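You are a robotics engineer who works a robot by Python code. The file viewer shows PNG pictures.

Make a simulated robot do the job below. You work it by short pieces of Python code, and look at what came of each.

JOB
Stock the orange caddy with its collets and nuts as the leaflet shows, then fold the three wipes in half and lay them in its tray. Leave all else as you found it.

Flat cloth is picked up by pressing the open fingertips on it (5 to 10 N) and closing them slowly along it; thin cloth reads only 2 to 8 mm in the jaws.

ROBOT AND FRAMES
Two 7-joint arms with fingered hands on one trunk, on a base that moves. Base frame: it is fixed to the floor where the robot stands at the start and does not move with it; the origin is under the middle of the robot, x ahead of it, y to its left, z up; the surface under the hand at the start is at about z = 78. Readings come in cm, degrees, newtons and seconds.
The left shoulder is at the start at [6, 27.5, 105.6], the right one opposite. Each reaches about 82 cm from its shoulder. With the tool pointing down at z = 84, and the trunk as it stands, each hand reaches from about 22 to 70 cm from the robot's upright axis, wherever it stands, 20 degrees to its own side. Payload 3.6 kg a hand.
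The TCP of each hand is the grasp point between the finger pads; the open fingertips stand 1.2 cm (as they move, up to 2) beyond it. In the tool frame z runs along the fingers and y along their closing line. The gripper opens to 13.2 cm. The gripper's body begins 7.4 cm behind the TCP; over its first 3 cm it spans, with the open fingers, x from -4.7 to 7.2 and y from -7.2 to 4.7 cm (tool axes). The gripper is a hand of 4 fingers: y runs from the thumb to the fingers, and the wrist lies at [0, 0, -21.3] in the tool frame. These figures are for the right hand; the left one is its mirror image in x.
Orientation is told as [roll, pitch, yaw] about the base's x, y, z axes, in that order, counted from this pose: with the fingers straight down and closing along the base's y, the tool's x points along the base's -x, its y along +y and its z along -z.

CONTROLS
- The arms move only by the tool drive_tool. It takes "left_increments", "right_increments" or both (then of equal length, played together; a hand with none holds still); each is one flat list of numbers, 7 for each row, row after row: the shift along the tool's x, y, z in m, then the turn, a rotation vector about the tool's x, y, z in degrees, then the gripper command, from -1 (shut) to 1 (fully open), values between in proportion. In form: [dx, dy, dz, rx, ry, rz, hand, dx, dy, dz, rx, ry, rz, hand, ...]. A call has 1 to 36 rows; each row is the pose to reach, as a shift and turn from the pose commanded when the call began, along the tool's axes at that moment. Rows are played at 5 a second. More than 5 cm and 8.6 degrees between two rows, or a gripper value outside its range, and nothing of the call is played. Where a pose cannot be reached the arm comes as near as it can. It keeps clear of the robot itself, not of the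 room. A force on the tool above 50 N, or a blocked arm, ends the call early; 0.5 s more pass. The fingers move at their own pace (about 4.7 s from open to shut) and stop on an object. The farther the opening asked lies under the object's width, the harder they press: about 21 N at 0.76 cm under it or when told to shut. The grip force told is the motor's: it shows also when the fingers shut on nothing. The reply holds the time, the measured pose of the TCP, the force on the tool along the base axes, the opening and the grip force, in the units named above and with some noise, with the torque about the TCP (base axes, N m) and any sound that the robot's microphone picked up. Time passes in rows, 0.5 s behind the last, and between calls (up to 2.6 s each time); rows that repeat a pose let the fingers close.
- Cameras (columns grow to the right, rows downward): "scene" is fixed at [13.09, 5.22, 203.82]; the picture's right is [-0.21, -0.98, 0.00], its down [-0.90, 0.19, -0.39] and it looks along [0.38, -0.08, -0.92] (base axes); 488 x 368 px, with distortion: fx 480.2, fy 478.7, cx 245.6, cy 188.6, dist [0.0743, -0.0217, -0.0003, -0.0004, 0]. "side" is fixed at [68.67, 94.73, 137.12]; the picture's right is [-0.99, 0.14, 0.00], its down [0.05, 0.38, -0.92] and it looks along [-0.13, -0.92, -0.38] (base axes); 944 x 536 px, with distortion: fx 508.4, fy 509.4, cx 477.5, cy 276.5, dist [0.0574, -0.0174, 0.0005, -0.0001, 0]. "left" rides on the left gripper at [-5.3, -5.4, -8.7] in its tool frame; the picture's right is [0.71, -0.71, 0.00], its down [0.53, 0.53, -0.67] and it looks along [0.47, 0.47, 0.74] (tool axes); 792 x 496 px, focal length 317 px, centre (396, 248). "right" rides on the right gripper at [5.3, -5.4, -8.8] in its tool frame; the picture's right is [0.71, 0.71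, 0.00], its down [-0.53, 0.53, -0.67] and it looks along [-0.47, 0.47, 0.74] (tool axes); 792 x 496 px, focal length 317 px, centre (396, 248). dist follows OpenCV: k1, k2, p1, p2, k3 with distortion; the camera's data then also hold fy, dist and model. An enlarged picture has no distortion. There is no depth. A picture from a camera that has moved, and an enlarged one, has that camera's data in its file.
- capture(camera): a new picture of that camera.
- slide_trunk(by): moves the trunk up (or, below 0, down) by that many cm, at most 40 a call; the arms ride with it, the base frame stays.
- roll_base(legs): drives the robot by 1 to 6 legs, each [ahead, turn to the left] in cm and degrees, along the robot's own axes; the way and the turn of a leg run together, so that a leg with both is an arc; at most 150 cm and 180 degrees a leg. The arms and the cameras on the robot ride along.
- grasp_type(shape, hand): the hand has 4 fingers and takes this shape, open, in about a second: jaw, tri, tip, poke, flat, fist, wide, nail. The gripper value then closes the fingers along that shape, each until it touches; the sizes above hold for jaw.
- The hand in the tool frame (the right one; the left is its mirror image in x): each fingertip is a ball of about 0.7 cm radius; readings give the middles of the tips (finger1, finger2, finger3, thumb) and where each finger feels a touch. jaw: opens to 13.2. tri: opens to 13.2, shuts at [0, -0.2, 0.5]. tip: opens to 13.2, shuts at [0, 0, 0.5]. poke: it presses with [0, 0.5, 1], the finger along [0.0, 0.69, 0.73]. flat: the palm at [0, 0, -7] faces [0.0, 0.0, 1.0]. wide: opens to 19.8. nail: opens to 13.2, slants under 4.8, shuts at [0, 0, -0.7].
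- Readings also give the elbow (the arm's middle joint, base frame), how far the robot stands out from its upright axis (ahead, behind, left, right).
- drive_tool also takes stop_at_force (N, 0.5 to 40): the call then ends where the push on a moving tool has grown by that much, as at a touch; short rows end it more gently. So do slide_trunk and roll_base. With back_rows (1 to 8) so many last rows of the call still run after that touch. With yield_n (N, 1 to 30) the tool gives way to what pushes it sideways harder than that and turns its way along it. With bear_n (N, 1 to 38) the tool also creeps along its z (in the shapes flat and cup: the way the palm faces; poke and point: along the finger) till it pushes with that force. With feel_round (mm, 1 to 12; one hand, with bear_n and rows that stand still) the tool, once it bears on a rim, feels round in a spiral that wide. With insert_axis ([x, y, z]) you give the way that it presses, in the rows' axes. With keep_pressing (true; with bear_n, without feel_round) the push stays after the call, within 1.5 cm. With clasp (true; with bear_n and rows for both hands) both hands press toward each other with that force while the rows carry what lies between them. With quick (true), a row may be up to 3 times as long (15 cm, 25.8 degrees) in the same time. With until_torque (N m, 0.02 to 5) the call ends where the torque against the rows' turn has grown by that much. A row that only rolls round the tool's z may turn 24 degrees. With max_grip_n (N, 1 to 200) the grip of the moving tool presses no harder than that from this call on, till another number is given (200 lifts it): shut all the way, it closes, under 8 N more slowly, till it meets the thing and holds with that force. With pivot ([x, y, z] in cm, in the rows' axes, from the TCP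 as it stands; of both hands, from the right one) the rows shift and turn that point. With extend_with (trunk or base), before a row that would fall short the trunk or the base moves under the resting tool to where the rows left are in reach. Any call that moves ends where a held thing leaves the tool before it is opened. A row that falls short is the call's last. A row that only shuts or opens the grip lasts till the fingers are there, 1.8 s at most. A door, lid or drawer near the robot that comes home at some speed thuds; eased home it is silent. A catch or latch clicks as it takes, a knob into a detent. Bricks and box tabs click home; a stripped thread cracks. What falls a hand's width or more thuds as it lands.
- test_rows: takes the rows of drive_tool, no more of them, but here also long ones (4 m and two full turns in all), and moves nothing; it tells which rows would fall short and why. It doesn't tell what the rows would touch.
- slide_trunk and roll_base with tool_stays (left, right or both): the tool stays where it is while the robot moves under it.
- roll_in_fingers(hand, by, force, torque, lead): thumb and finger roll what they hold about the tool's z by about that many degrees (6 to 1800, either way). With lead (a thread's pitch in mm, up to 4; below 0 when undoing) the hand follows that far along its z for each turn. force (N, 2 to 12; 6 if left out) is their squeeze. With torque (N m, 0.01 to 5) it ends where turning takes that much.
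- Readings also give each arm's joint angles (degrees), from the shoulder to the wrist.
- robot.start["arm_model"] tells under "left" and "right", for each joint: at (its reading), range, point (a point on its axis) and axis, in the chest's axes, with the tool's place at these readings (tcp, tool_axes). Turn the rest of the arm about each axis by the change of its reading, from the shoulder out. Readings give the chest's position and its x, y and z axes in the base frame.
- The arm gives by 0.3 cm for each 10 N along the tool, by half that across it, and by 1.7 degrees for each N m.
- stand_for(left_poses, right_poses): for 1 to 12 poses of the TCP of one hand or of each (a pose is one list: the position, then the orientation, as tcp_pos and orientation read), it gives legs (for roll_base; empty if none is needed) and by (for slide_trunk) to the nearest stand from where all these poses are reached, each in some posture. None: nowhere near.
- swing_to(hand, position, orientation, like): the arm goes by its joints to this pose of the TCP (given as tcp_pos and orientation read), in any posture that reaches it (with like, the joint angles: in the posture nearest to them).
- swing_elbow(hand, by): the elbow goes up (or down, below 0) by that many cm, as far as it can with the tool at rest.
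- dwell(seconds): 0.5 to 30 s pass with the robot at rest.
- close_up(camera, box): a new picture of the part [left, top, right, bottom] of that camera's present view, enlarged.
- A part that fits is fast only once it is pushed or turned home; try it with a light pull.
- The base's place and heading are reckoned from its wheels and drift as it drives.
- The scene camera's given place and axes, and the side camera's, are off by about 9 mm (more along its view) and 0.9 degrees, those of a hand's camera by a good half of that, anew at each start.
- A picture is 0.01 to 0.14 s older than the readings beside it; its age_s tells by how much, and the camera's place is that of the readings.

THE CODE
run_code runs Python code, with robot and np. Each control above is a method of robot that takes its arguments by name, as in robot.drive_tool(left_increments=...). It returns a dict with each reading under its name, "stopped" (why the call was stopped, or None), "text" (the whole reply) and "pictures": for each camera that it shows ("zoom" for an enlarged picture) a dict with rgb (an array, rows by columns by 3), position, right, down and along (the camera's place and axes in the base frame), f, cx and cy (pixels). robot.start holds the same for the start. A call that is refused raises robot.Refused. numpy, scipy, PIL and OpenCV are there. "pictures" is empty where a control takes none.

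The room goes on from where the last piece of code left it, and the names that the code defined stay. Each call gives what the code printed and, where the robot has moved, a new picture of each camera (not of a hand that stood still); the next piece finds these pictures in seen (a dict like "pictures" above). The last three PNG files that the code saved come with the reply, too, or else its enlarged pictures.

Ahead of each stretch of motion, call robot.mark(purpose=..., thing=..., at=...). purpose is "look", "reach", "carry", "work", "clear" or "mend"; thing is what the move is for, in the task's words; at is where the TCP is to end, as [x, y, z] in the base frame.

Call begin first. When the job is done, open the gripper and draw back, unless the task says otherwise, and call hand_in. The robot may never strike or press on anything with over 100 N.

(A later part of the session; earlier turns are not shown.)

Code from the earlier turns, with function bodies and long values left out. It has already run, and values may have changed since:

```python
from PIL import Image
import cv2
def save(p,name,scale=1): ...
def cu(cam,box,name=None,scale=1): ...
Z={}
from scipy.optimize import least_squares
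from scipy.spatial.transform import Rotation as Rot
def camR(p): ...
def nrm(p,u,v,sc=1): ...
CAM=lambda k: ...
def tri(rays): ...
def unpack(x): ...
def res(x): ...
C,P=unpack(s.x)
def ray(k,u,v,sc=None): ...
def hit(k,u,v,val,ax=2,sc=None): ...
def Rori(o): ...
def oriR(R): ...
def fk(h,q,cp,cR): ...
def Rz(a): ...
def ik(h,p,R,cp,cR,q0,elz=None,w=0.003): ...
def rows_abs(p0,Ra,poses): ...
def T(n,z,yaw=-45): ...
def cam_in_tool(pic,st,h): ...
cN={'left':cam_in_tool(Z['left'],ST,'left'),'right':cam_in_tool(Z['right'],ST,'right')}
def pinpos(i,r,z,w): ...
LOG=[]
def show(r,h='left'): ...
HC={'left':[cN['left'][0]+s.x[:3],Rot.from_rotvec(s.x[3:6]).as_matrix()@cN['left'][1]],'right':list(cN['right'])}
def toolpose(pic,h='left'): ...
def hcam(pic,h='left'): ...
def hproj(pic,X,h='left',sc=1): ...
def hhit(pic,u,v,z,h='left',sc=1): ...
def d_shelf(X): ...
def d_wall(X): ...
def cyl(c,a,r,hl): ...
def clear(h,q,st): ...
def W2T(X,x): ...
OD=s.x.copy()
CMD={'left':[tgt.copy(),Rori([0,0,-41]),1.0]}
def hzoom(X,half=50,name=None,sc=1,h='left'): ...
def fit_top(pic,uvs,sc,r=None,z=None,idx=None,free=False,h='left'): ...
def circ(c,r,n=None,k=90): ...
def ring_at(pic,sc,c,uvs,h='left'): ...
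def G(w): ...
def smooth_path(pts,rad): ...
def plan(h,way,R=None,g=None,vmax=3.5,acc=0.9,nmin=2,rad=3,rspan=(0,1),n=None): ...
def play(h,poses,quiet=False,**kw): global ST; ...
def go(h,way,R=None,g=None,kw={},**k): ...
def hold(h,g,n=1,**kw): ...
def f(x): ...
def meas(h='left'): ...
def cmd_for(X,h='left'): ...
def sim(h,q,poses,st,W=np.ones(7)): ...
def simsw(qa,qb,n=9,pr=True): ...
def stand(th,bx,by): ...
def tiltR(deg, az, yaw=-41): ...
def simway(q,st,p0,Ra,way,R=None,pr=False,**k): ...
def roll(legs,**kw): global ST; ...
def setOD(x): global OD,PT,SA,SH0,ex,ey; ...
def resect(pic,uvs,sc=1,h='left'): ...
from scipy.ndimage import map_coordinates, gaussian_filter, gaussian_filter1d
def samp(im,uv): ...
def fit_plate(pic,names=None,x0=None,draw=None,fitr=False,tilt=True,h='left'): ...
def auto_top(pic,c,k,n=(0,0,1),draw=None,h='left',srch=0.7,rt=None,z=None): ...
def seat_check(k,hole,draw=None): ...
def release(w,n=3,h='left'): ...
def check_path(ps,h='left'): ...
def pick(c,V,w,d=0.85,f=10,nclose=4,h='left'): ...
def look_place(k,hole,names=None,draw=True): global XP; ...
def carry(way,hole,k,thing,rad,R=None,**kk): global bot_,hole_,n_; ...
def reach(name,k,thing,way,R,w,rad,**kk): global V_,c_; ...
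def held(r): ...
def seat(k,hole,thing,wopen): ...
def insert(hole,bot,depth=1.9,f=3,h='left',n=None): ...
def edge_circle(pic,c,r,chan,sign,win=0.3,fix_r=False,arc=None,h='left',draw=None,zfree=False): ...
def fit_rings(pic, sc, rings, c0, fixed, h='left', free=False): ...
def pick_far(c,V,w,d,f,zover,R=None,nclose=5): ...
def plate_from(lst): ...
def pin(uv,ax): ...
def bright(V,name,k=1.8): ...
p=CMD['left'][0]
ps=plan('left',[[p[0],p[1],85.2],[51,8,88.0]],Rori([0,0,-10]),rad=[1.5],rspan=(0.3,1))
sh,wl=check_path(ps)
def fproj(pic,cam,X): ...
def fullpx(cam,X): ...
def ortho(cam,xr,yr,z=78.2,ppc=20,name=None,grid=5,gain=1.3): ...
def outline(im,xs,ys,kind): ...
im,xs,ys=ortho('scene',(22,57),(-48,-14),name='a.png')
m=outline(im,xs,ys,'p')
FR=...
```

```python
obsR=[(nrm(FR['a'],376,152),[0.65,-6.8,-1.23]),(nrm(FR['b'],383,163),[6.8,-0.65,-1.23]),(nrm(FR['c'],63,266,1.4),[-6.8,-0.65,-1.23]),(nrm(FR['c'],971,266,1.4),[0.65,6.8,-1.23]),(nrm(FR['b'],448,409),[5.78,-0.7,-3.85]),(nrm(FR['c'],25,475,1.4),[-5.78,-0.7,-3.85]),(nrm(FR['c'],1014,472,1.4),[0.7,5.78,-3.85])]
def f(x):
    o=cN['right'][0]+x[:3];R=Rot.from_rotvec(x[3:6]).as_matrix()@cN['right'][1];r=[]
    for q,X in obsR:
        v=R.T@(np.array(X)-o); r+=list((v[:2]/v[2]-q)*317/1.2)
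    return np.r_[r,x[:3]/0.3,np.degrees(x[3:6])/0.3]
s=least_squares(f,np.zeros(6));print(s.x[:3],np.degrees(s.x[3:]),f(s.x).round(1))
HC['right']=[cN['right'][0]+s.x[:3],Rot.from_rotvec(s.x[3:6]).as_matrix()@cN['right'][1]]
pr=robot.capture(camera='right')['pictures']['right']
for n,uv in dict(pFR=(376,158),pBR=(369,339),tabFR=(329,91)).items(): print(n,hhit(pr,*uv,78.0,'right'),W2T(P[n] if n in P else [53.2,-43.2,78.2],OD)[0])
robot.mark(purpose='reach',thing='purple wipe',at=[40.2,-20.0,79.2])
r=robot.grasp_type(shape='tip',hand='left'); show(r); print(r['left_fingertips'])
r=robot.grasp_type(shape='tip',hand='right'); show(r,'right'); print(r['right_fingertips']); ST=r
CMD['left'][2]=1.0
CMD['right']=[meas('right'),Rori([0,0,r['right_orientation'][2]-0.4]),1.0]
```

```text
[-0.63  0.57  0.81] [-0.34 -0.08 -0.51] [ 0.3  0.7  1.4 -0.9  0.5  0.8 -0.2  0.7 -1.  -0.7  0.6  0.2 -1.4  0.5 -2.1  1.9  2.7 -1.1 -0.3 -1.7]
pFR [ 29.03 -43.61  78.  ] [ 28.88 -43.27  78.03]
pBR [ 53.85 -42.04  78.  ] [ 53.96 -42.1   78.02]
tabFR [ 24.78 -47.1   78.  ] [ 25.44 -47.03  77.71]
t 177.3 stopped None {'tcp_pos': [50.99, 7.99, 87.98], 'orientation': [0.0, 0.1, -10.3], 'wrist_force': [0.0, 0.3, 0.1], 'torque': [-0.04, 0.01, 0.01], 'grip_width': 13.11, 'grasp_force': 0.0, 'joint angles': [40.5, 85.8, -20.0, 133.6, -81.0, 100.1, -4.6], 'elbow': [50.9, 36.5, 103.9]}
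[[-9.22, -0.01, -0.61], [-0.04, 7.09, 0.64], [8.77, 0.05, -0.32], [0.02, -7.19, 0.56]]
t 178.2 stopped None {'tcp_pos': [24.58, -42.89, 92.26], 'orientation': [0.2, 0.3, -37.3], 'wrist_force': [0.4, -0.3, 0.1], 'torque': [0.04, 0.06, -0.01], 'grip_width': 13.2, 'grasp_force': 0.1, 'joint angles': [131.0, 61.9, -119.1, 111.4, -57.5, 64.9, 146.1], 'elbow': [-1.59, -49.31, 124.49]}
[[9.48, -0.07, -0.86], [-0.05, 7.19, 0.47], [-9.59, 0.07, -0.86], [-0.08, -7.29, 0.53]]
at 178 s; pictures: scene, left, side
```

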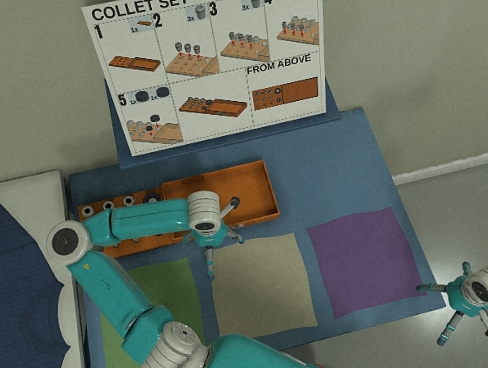

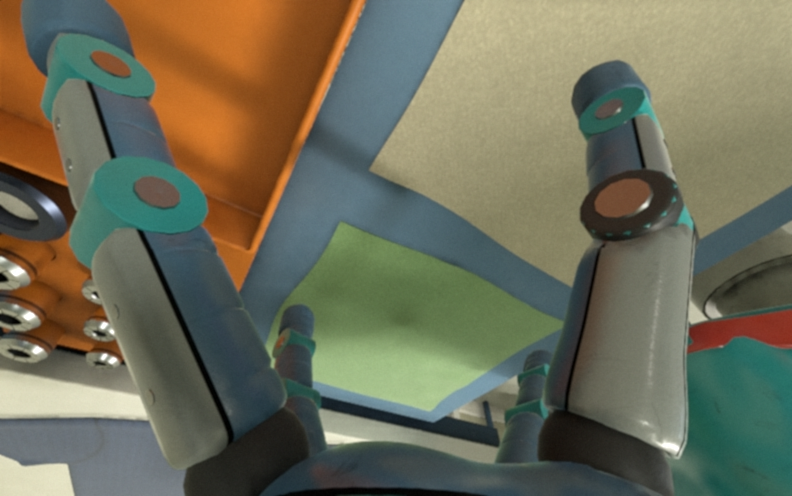

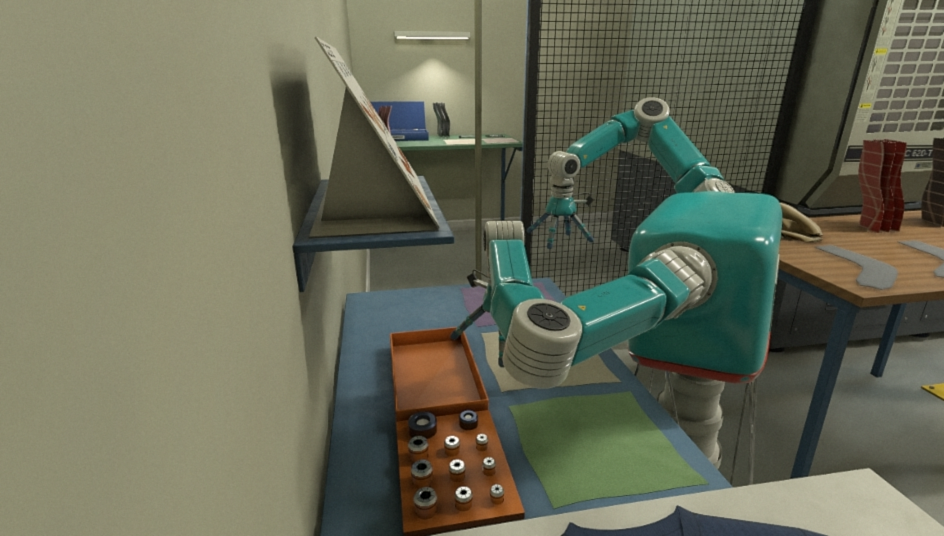

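```python
HH=['left','right']
def plan2(ways,Rs,gs,**k):
    a={h:plan(h,ways[h],Rs[h],gs[h],**k) for h in HH}; N=max(len(v) for v in a.values())
    k.pop('n',None); return {h:plan(h,ways[h],Rs[h],gs[h],n=N,**k) for h in HH}
def inc2(ps): return {h+'_increments':rows_abs(CMD[h][0],CMD[h][1],ps[h]) for h in HH}
def test2(ps):
    for h in HH: check_path(ps[h],h)
    t=robot.test_rows(**inc2(ps))['text']; t=[l for l in t.split('\n') if 'fingertips at' not in l]; print(t); return t[0].startswith('every')
def play2(ps,**kw):
    global ST
    r=robot.drive_tool(**inc2(ps),**kw); ST=r; LOG.append(r['text'])
    for h in HH:
        CMD[h]=[np.array(ps[h][-1][0],float),ps[h][-1][1],ps[h][-1][2]]
        if r['stopped'] or 'bear_n' in kw: CMD[h][0]=meas(h)
        print(h,{k:r.get(h+'_'+k) for k in ['tcp_pos','orientation','wrist_force','grip_width','grasp_force','joint angles','elbow','touch']})
    print('t',r['time_s'],'stopped',r['stopped'],[l for l in r['text'].split('\n') if not any(l.startswith(s_) for s_ in ['left_','right_','time_s','trunk travel','stands out','chest','robot x','left joints','right joints'])])
    return r
gp={'left':W2T([39.57,-20.9,78.2],OD)[0],'right':W2T([40.67,-42.45,78.2],OD)[0]}; print(gp)
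Ry=Rori([0,0,86.5])
ps=plan2({'left':[[42,-14,87],[*gp['left'][:2],82.5]],'right':[[38,-43.5,88],[*gp['right'][:2],82.5]]},{h:Ry for h in HH},{h:G(4.5) for h in HH},rad=5,rspan=(0,0.92))
print(len(ps['left']))
d=[min(np.linalg.norm((a[0]+a[1]@u)-(b_[0]+b_[1]@v)) for u in np.array([[9.6,0,-.9],[-9.6,0,-.9],[7,0,-4],[-7,0,-4],[0,7,0],[0,-7,0]]) for v in np.array([[9.6,0,-.9],[-9.6,0,-.9],[7,0,-4],[-7,0,-4],[0,7,0],[0,-7,0]])) for a,b_ in zip(ps['left'],ps['right'])]; print(np.round(d,1))
if test2(ps): r=play2(ps); print(r['left_fingertips'],r['right_fingertips'])
```

```text
{'left': array([ 40.13, -19.93,  78.02]), 'right': array([ 41.43, -41.46,  78.02])}
29
[43.9 43.6 43.1 42.4 41.6 40.7 39.7 38.6 36.4 34.2 32.  30.  28.1 26.3 23.9 21.1 18.4 15.8 13.5 11.2  9.3  7.6  6.2  5.1  4.3  3.8  3.5  3.5  3.4]
  predicted: shelf 7.1 wall 28.6 q2max 85.0 q4min 105.0 end [  74.   29.  -55.  105. -103.  107.  118.] [52.  5. 96.] rows 29
  predicted: shelf 25.8 wall 41.7 q2max 62.0 q4min 69.0 end [ 105.   32. -100.   69.  -68.   73.   19.] [ 14. -46. 111.] rows 29
['every row is in reach']
left {'tcp_pos': [40.0, -19.94, 82.38], 'orientation': [0.1, -0.3, 86.1], 'wrist_force': [-0.1, 0.2, 0.2], 'grip_width': 4.38, 'grasp_force': 0.2, 'joint angles': [83.8, 34.7, -67.2, 105.0, -94.2, 94.4, 120.0], 'elbow': [53.52, 5.51, 101.89], 'touch': None}
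right {'tcp_pos': [41.43, -41.2, 82.69], 'orientation': [-0.1, -0.3, 86.7], 'wrist_force': [0.2, -0.3, 0.1], 'grip_width': 4.59, 'grasp_force': 0.0, 'joint angles': [104.6, 32.4, -98.6, 70.2, -68.8, 73.3, 19.4], 'elbow': [13.71, -46.38, 111.29], 'touch': None}
t 184.8 stopped None []
[[-9.2, -0.01, -0.6], [0.06, 2.87, 0.54], [9.46, 0.02, -0.76], [0.01, -2.89, 0.59]] [[9.16, 0.05, -0.57], [-0.01, 2.87, 0.54], [-9.28, 0.06, -0.68], [0.01, -2.89, 0.53]]
at 185 s; pictures: scene, right, left, side
```

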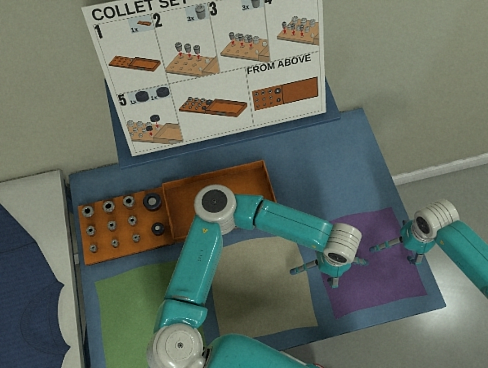

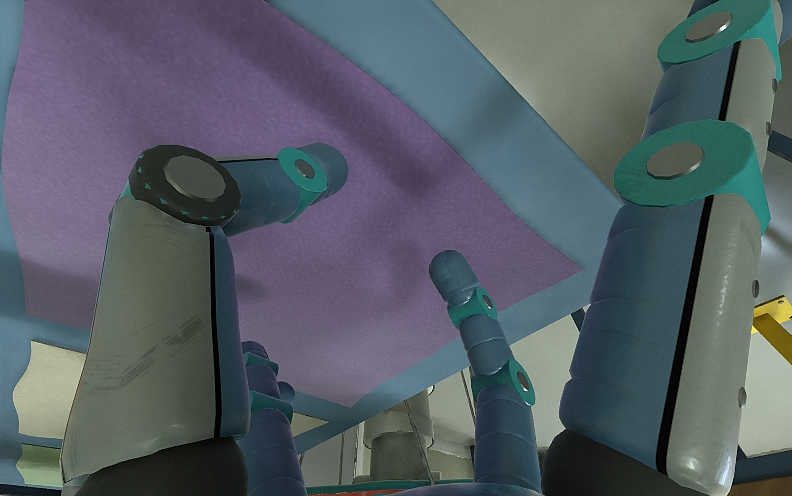

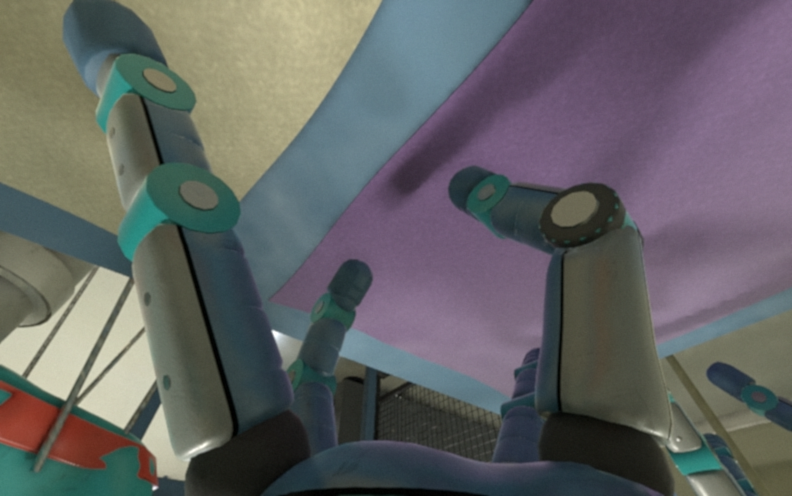

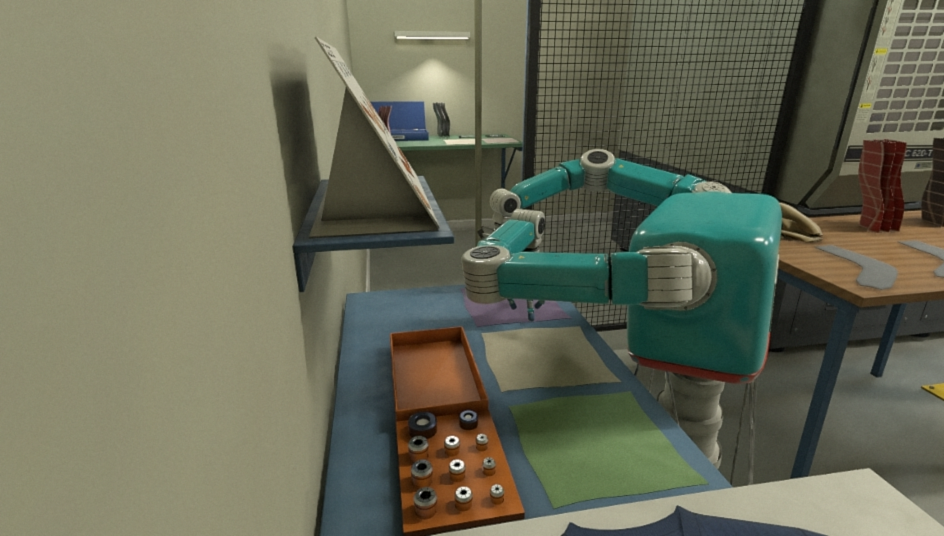

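```python
from scipy.spatial import cKDTree
def contour_of(m,xs,ys):
    c=max(cv2.findContours(m.astype(np.uint8),cv2.RETR_EXTERNAL,cv2.CHAIN_APPROX_NONE)[0],key=len)[:,0,:]; return np.c_[xs[c[:,1]],ys[c[:,0]]]
CT={'p':contour_of(m,xs,ys)}
def match(pic,h,kind,uvs,zc=78.0):
    T_=cKDTree(W2T(np.c_[CT[kind],np.zeros(len(CT[kind]))],OD)[:,:2]); 
    corners=[(n,uv) for n,uv in uvs if n]; edges=[uv for n,uv in uvs if not n]
    def f(x):
        r=[]
        for n,uv in corners: X=hhit(pic,*uv,zc+x[2],h); r+=list((X[:2]-x[:2]-W2T(P[n],OD)[0][:2])/(0.01*np.linalg.norm(X-hcam(pic,h)[0])))
        for uv in edges: X=hhit(pic,*uv,zc+x[2],h); r.append(T_.query(X[:2]-x[:2])[0]/(0.01*np.linalg.norm(X-hcam(pic,h)[0])))
        return np.r_[r,x[2]/0.3]
    s=least_squares(f,np.zeros(3),diff_step=None,x_scale=0.1,method='trf',jac='3-point'); print(h,'offset',s.x,s.fun.round(1)); return s.x
P['pBR']=np.array([53.25,-43.15,78.2])
oR=match(seen['right'],'right','p',[('pFR',(583,267)),('pFL',(353,407)),(None,(22,20)),(None,(6,130)),(None,(18,260)),(None,(270,3)),(None,(440,137)),(None,(500,305))])
oL=match(seen['left'],'left','p',[('pFL',(270,300)),(None,(533,3)),(None,(400,147)),(None,(700,325)),(None,(785,292)),(None,(430,365))])
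for h,o in [('left',oL),('right',oR)]: print(h,gp[h]+o-toolpose(seen[h],h)[0])
```

```text
right offset [ 0.33 -0.17 -0.03] [ 0.  -1.1 -2.1 -0.3  0.2  0.4  0.2  0.7  0.2  1.1 -0.1]
left offset [ 0.03 -0.52 -0.3 ] [ 1.  -0.6  0.3  0.5  1.1  0.8  1.  -1. ]
left [ 0.23 -0.56 -4.66]
right [ 0.35 -0.47 -4.71]
at 185 s; pictures: none, as the robot has not moved
```

```python
dl={'left':np.array([0.15,-0.45,-3.1]),'right':np.array([0.35,-0.45,-3.2])}
ps=plan2({h:[CMD[h][0]+dl[h]] for h in HH},{h:None for h in HH},{h:None for h in HH},acc=0.6)
r=play2(ps)
def pinch(w0,f=7,n=12,grip=20):
    gs=[G(w0)]*5+list(np.linspace(G(w0),-1,n+1)[1:])+[-1]*3
    return play2({h:[(CMD[h][0],CMD[h][1],g) for g in gs] for h in HH},bear_n=f,max_grip_n=grip)
robot.mark(purpose='work',thing='purple wipe',at=[40.2,-20.4,79.1])
r=pinch(4.5); print(r['left_fingertips'],r['right_fingertips'])
cu('side',[450,270,600,345],'a.png')
```

```text
left {'tcp_pos': [40.15, -20.31, 79.32], 'orientation': [0.1, -0.3, 86.1], 'wrist_force': [0.1, 0.0, 0.4], 'grip_width': 4.38, 'grasp_force': 0.1, 'joint angles': [81.3, 33.4, -69.5, 103.5, -97.6, 92.0, 118.9], 'elbow': [53.3, 5.39, 100.3], 'touch': None}
right {'tcp_pos': [41.73, -41.65, 79.49], 'orientation': [-0.1, -0.4, 86.6], 'wrist_force': [0.5, -0.3, 0.4], 'grip_width': 4.59, 'grasp_force': 0.1, 'joint angles': [101.5, 30.6, -99.5, 67.9, -70.4, 71.0, 18.4], 'elbow': [14.3, -46.29, 109.29], 'touch': None}
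t 186.2 stopped None []
left {'tcp_pos': [40.12, -20.37, 78.94], 'orientation': [0.1, -0.3, 86.1], 'wrist_force': [0.1, 0.1, 0.2], 'grip_width': 2.46, 'grasp_force': 8.5, 'joint angles': [81.0, 33.2, -69.8, 103.2, -98.0, 91.7, 118.8], 'elbow': [53.19, 5.29, 100.1], 'touch': None}
right {'tcp_pos': [41.78, -41.62, 79.18], 'orientation': [0.0, -0.3, 87.1], 'wrist_force': [-1.2, -0.5, 6.8], 'grip_width': 1.91, 'grasp_force': 0.1, 'joint angles': [101.1, 30.2, -99.5, 67.3, -70.6, 71.0, 17.9], 'elbow': [14.4, -46.21, 109.11], 'touch': None}
t 189.0 stopped stopped in row 10 (right hand): the held thing left the tool; the commanded pose is now the measured one ['stopped in row 10 (right hand): the held thing left the tool; the commanded pose is now the measured one']
[[-9.02, -0.02, -0.46], [0.06, 1.03, -0.01], [8.82, -0.01, -0.34], [0.01, -1.01, 0.19]] [[9.41, -0.04, -0.76], [-0.04, 1.37, 0.28], [-9.09, 0.05, -0.49], [0.02, -1.44, 0.29]]
at 189 s; pictures: scene, right, left, side, a.png
```

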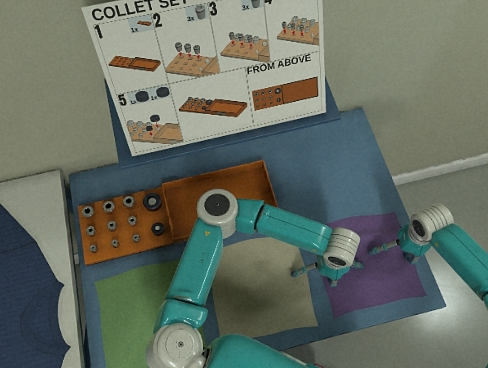

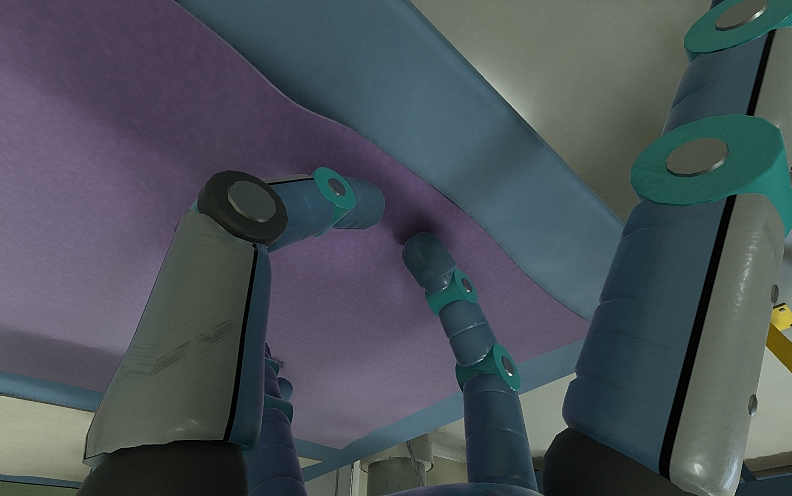

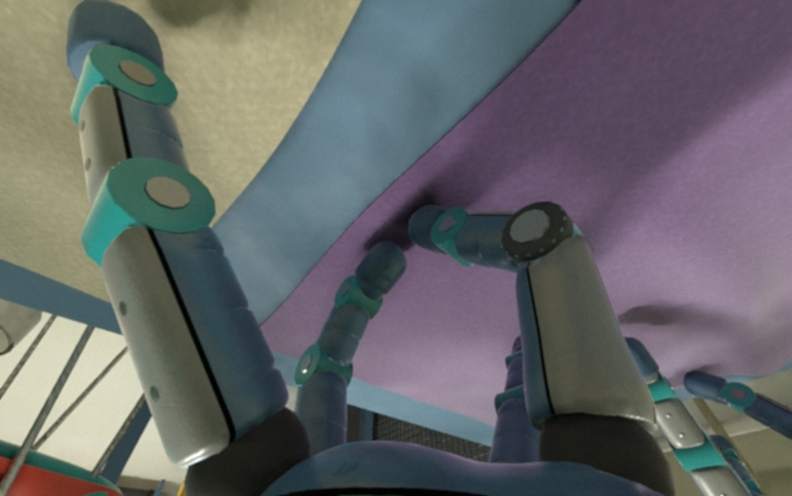

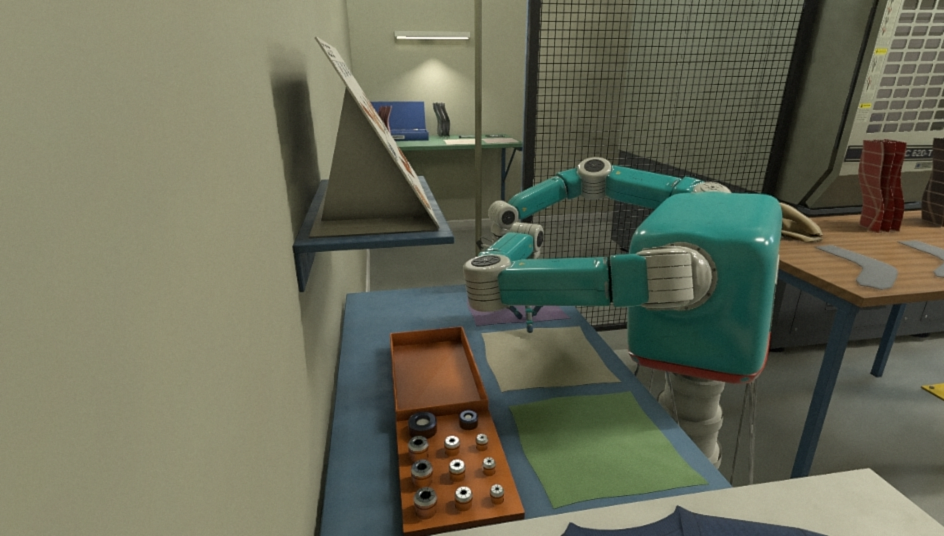

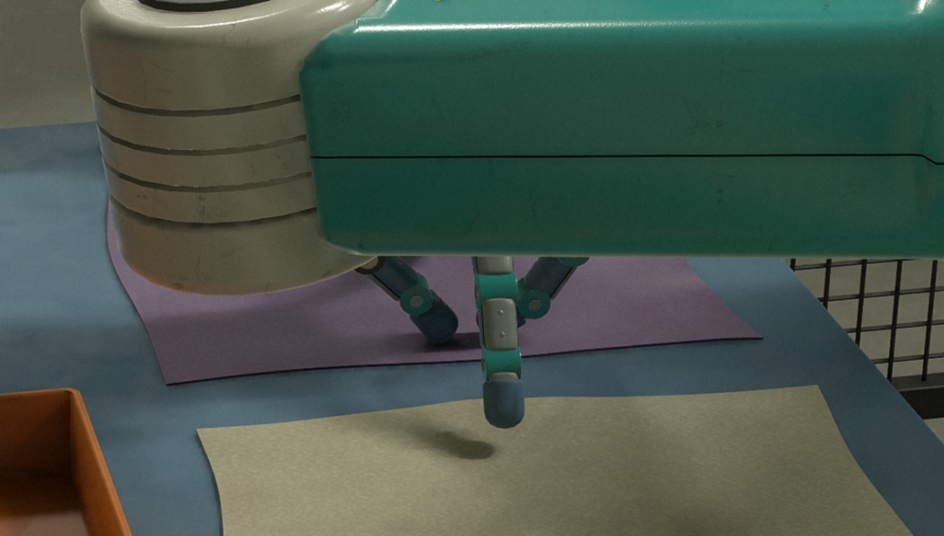

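```python
print(LOG[-1])
hzoom(meas('left')-[0,0,0.8],70,'a.png',h='left'); hzoom(meas('right')-[0,0,0.8],90,'b.png',h='right')
ortho('scene',(22,57),(-48,-14),name='c.png');
```

```text
time_s: 189.0
left_tcp_pos: [40.12, -20.37, 78.94]
left_orientation: [0.1, -0.3, 86.1]
left_wrist_force: [0.1, 0.1, 0.2]
left_mean force: [-0.1, 0.99, 5.77]
left_torque: [-0.01, 0.02, 0.01]
left_grip_width: 2.46
left_grasp_force: 8.5
left_shape: tip
left_fingertips: [[-9.02, -0.02, -0.46], [0.06, 1.03, -0.01], [8.82, -0.01, -0.34], [0.01, -1.01, 0.19]]
left_joint angles: [81.0, 33.2, -69.8, 103.2, -98.0, 91.7, 118.8]
left_elbow: [53.19, 5.29, 100.1]
right_tcp_pos: [41.78, -41.62, 79.18]
right_orientation: [0.0, -0.3, 87.1]
right_wrist_force: [-1.2, -0.5, 6.8]
right_mean force: [0.19, -0.51, 5.41]
right_torque: [0.04, 0.01, -0.03]
right_grip_width: 1.91
right_grasp_force: 0.1
right_shape: tip
right_fingertips: [[9.41, -0.04, -0.76], [-0.04, 1.37, 0.28], [-9.09, 0.05, -0.49], [0.02, -1.44, 0.29]]
right_joint angles: [101.1, 30.2, -99.5, 67.3, -70.6, 71.0, 17.9]
right_elbow: [14.4, -46.21, 109.11]
left joints allow a turn about the tool's z of: [290.0, -60.0]
right joints allow a turn about the tool's z of: [160.0, -190.0]
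trunk travel left (down, up): [-30.9, 36.6]
robot x, y, heading: [3.38, -0.05, -37.5]
stands out: [67.0, 26.0, 40.0, 38.0]
chest position: [4.94, -1.0, 103.21]
chest axes: [[0.7878, -0.6094, -0.0892], [0.6119, 0.791, 0.0], [0.0706, -0.0545, 0.996]]
stopped in row 10 (right hand): the held thing left the tool; the commanded pose is now the measured one
at 189 s; pictures: a.png, b.png, c.png
```

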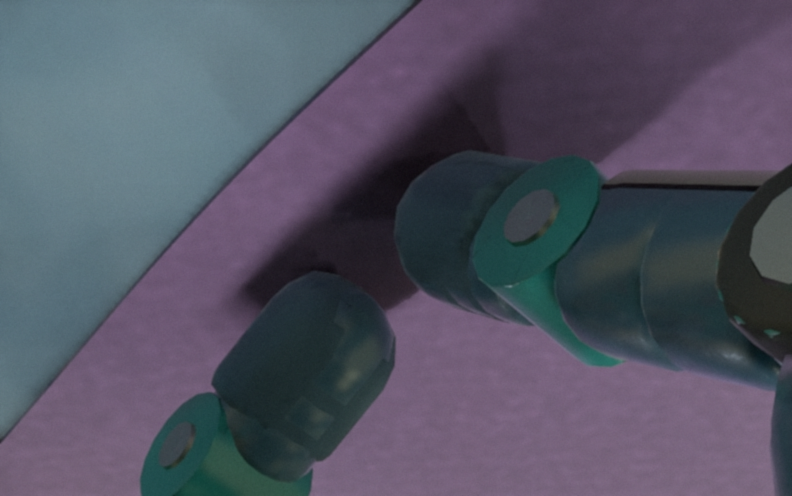

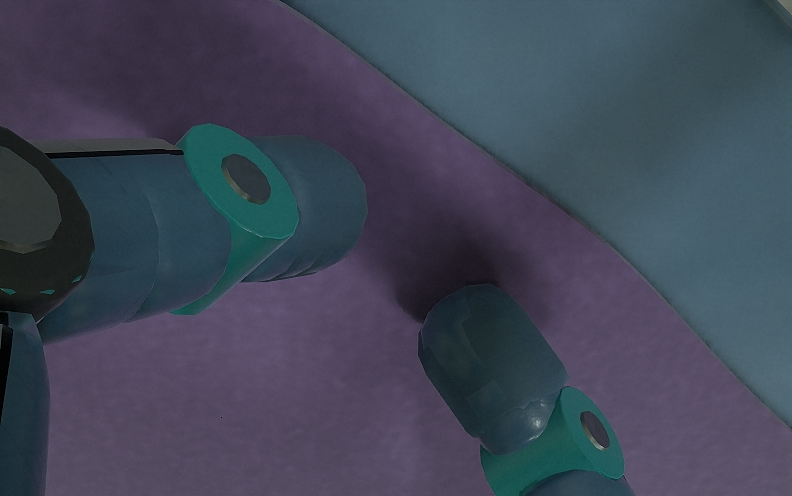

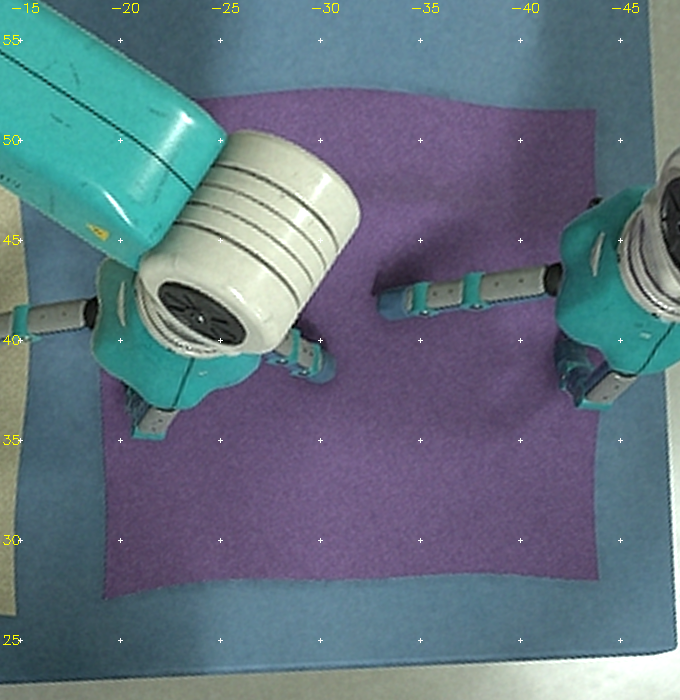

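```python
def enh(V,name,lo=20,hi=150,sc=1.3): Image.fromarray(cv2.resize(np.clip((V['rgb'].astype(float)-lo)/(hi-lo)*255,0,255).astype(np.uint8),None,fx=sc,fy=sc,interpolation=cv2.INTER_CUBIC)).save(name)
enh(cu('left',[600,280,792,440]),'a.png',30,180)
enh(cu('right',[120,0,640,340]),'b.png',30,130)
pr=robot.capture(camera='right')['pictures']['right']
print([hhit(pr,u,v,78.0,'right').round(1) for u,v in [(175,0),(235,55),(290,100),(320,112),(355,128),(420,175),(480,225),(540,285),(588,320)]])
```

```text
[array([ 49.5, -42.7,  78. ]), array([ 48.1, -42.5,  78. ]), array([ 46.5, -42.5,  78. ]), array([ 45.7, -42.8,  78. ]), array([ 44.7, -43.1,  78. ]), array([ 42.2, -43.3,  78. ]), array([ 39.1, -43.3,  78. ]), array([ 34.5, -43. ,  78. ]), array([ 30.4, -43.2,  78. ])]
at 189 s; pictures: a.png, b.png
```

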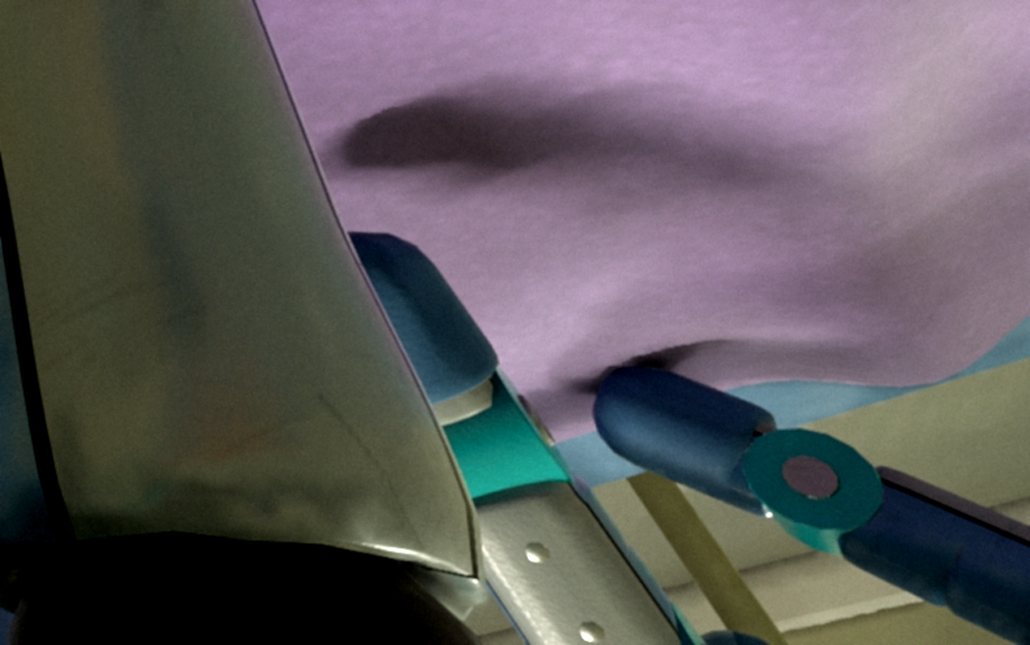

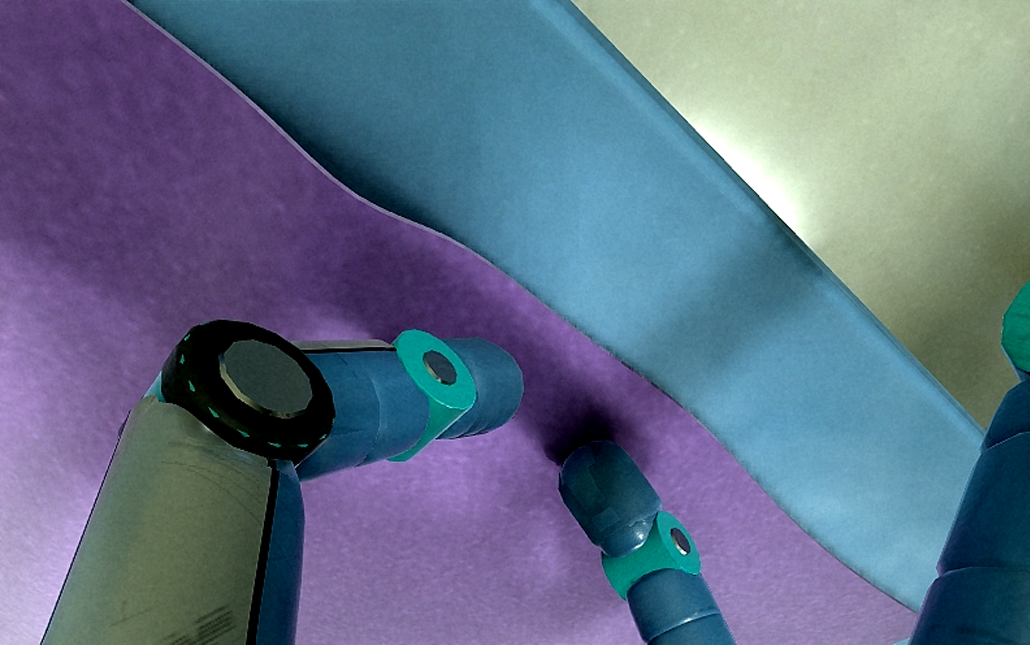

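```python
gs=[G(1.9)]*2+list(np.linspace(G(1.9),-1,7)[1:])+[-1]*3
CMD['right'][1]=Rori(ST['right_orientation'])
r=play('right',[(CMD['right'][0],CMD['right'][1],g) for g in gs],bear_n=7,max_grip_n=20); print(r['right_fingertips'],r.get('right_touch'),r.get('right_mean force'))
enh(cu('left',[600,280,792,440]),'a.png',30,180)
enh(cu('right',[120,0,640,340]),'b.png',30,130)
```

```text
t 190.2 stopped stopped in row 2 (right hand): the held thing left the tool; the commanded pose is now the measured one {'tcp_pos': [41.72, -41.6, 79.22], 'orientation': [0.0, -0.3, 87.0], 'wrist_force': [-2.1, -0.6, 7.0], 'torque': [0.06, 0.02, -0.01], 'grip_width': 1.43, 'grasp_force': 0.0, 'joint angles': [101.1, 30.2, -99.6, 67.3, -70.6, 71.0, 17.9], 'elbow': [14.4, -46.21, 109.11]}
  | ["right joints allow a turn about the tool's z of: [160.0, -190.0]", 'stopped in row 2 (right hand): the held thing left the tool; the commanded pose is now the measured one']
  cmd [ 41.72 -41.6   79.22] clear shelf/wall/elbow-low [27.0, 41.5, 102.6]
[[9.63, 0.02, -0.85], [0.05, 1.15, 0.34], [-9.68, 0.06, -0.87], [-0.01, -1.07, 0.32]] None [1.25, -0.4, 1.94]
at 190 s; pictures: scene, right, left, side, a.png, b.png
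```

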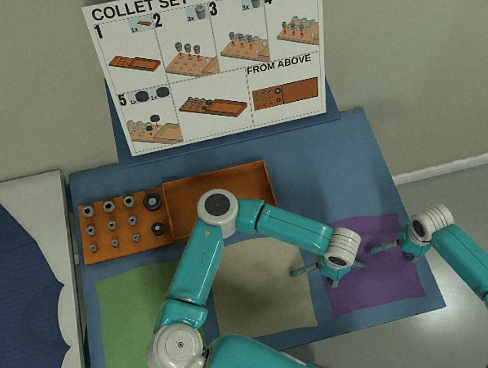

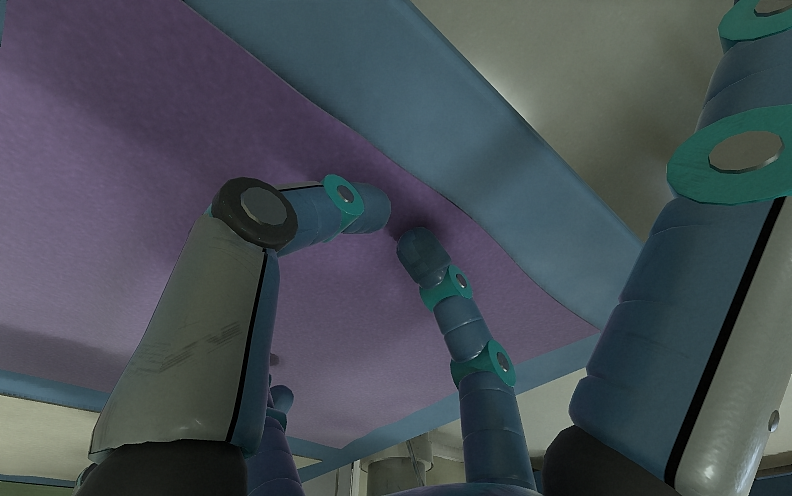

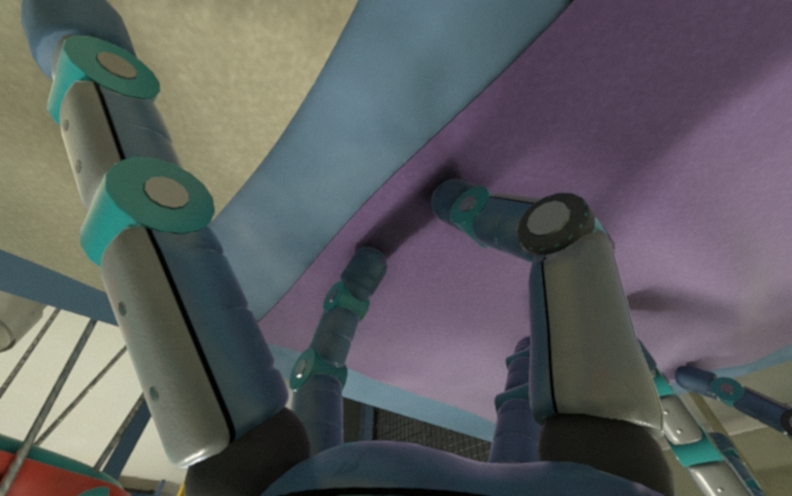

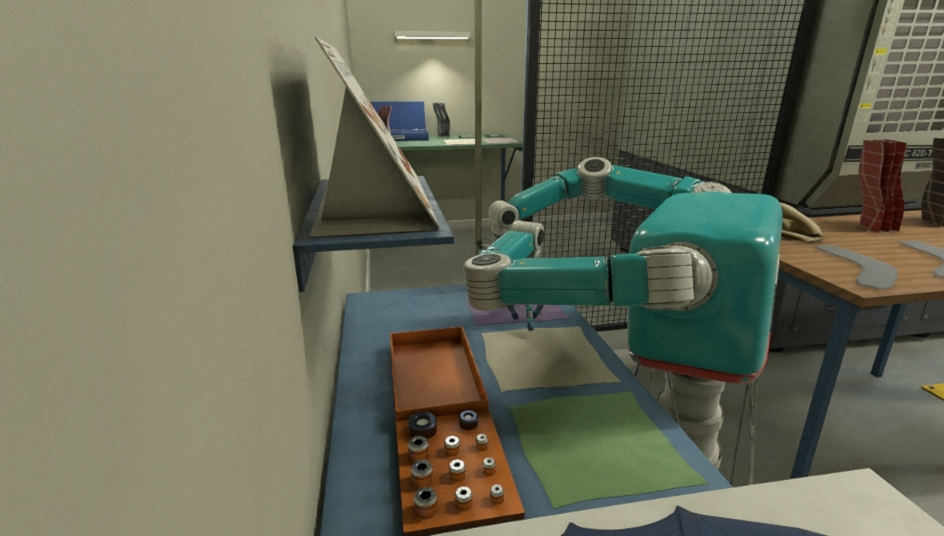

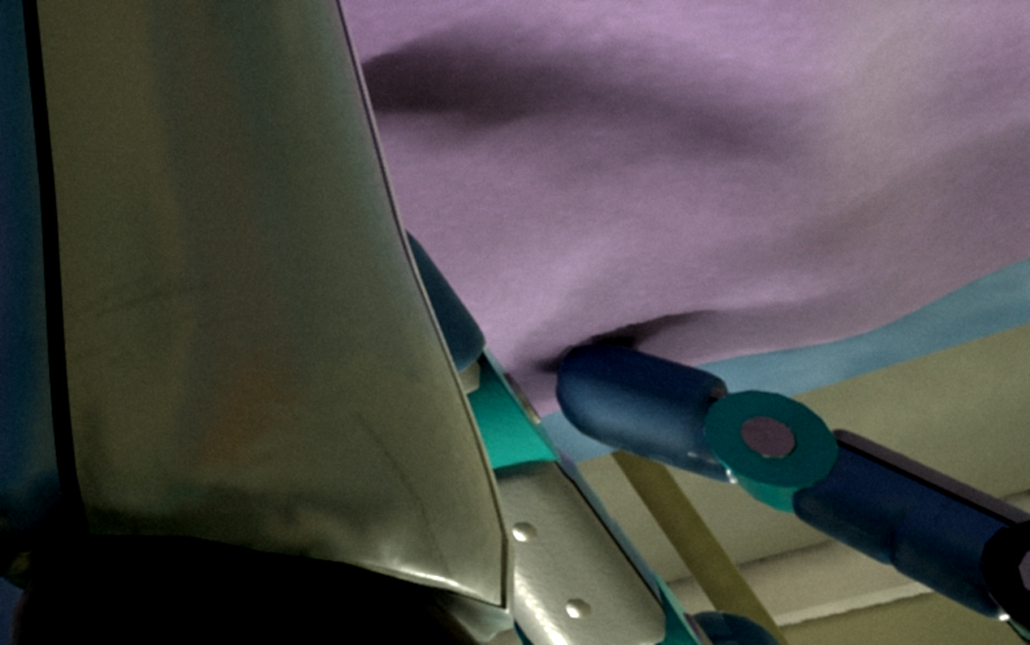

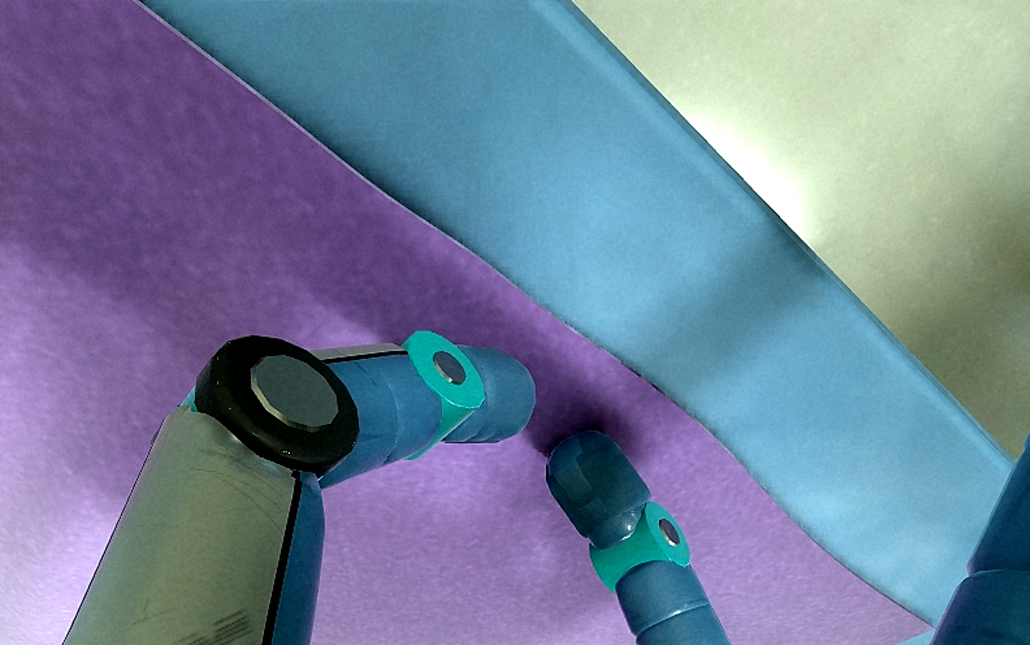

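```python
robot.mark(purpose='mend',thing='purple wipe',at=[40.2,-20.4,80.6])
for h in HH: CMD[h][0]=meas(h); CMD[h][1]=Rori(ST[h+'_orientation'])
ps={h:[(CMD[h][0]+[0,0,z],CMD[h][1],g) for z,g in [(0.6,G(2.5)),(1.2,G(2.5)),(1.4,G(9)),(1.4,G(9)),(1.4,G(9))]] for h in HH}
r=play2(ps); print(r['left_fingertips'],r['right_fingertips'])
ortho('scene',(22,57),(-48,-14),name='c.png');
```

```text
left {'tcp_pos': [40.01, -20.45, 80.5], 'orientation': [0.1, -0.3, 86.1], 'wrist_force': [0.1, 0.1, 0.0], 'grip_width': 8.67, 'grasp_force': 0.1, 'joint angles': [82.4, 33.4, -68.6, 103.6, -96.4, 93.0, 119.3], 'elbow': [53.3, 5.21, 100.89], 'touch': None}
right {'tcp_pos': [41.79, -41.69, 80.31], 'orientation': [0.1, -0.3, 87.0], 'wrist_force': [0.5, -0.6, 0.4], 'grip_width': 8.93, 'grasp_force': 0.0, 'joint angles': [102.1, 30.8, -99.1, 67.6, -70.0, 72.1, 17.8], 'elbow': [14.21, -46.2, 109.68], 'touch': None}
t 191.6 stopped None []
[[-9.59, -0.03, -0.89], [0.04, 5.05, 0.46], [9.09, 0.02, -0.34], [0.04, -5.09, 0.52]] [[9.57, 0.03, -1.01], [0.01, 5.09, 0.58], [-9.59, 0.01, -1.0], [-0.04, -5.23, 0.49]]
at 192 s; pictures: scene, right, left, side, c.png
```

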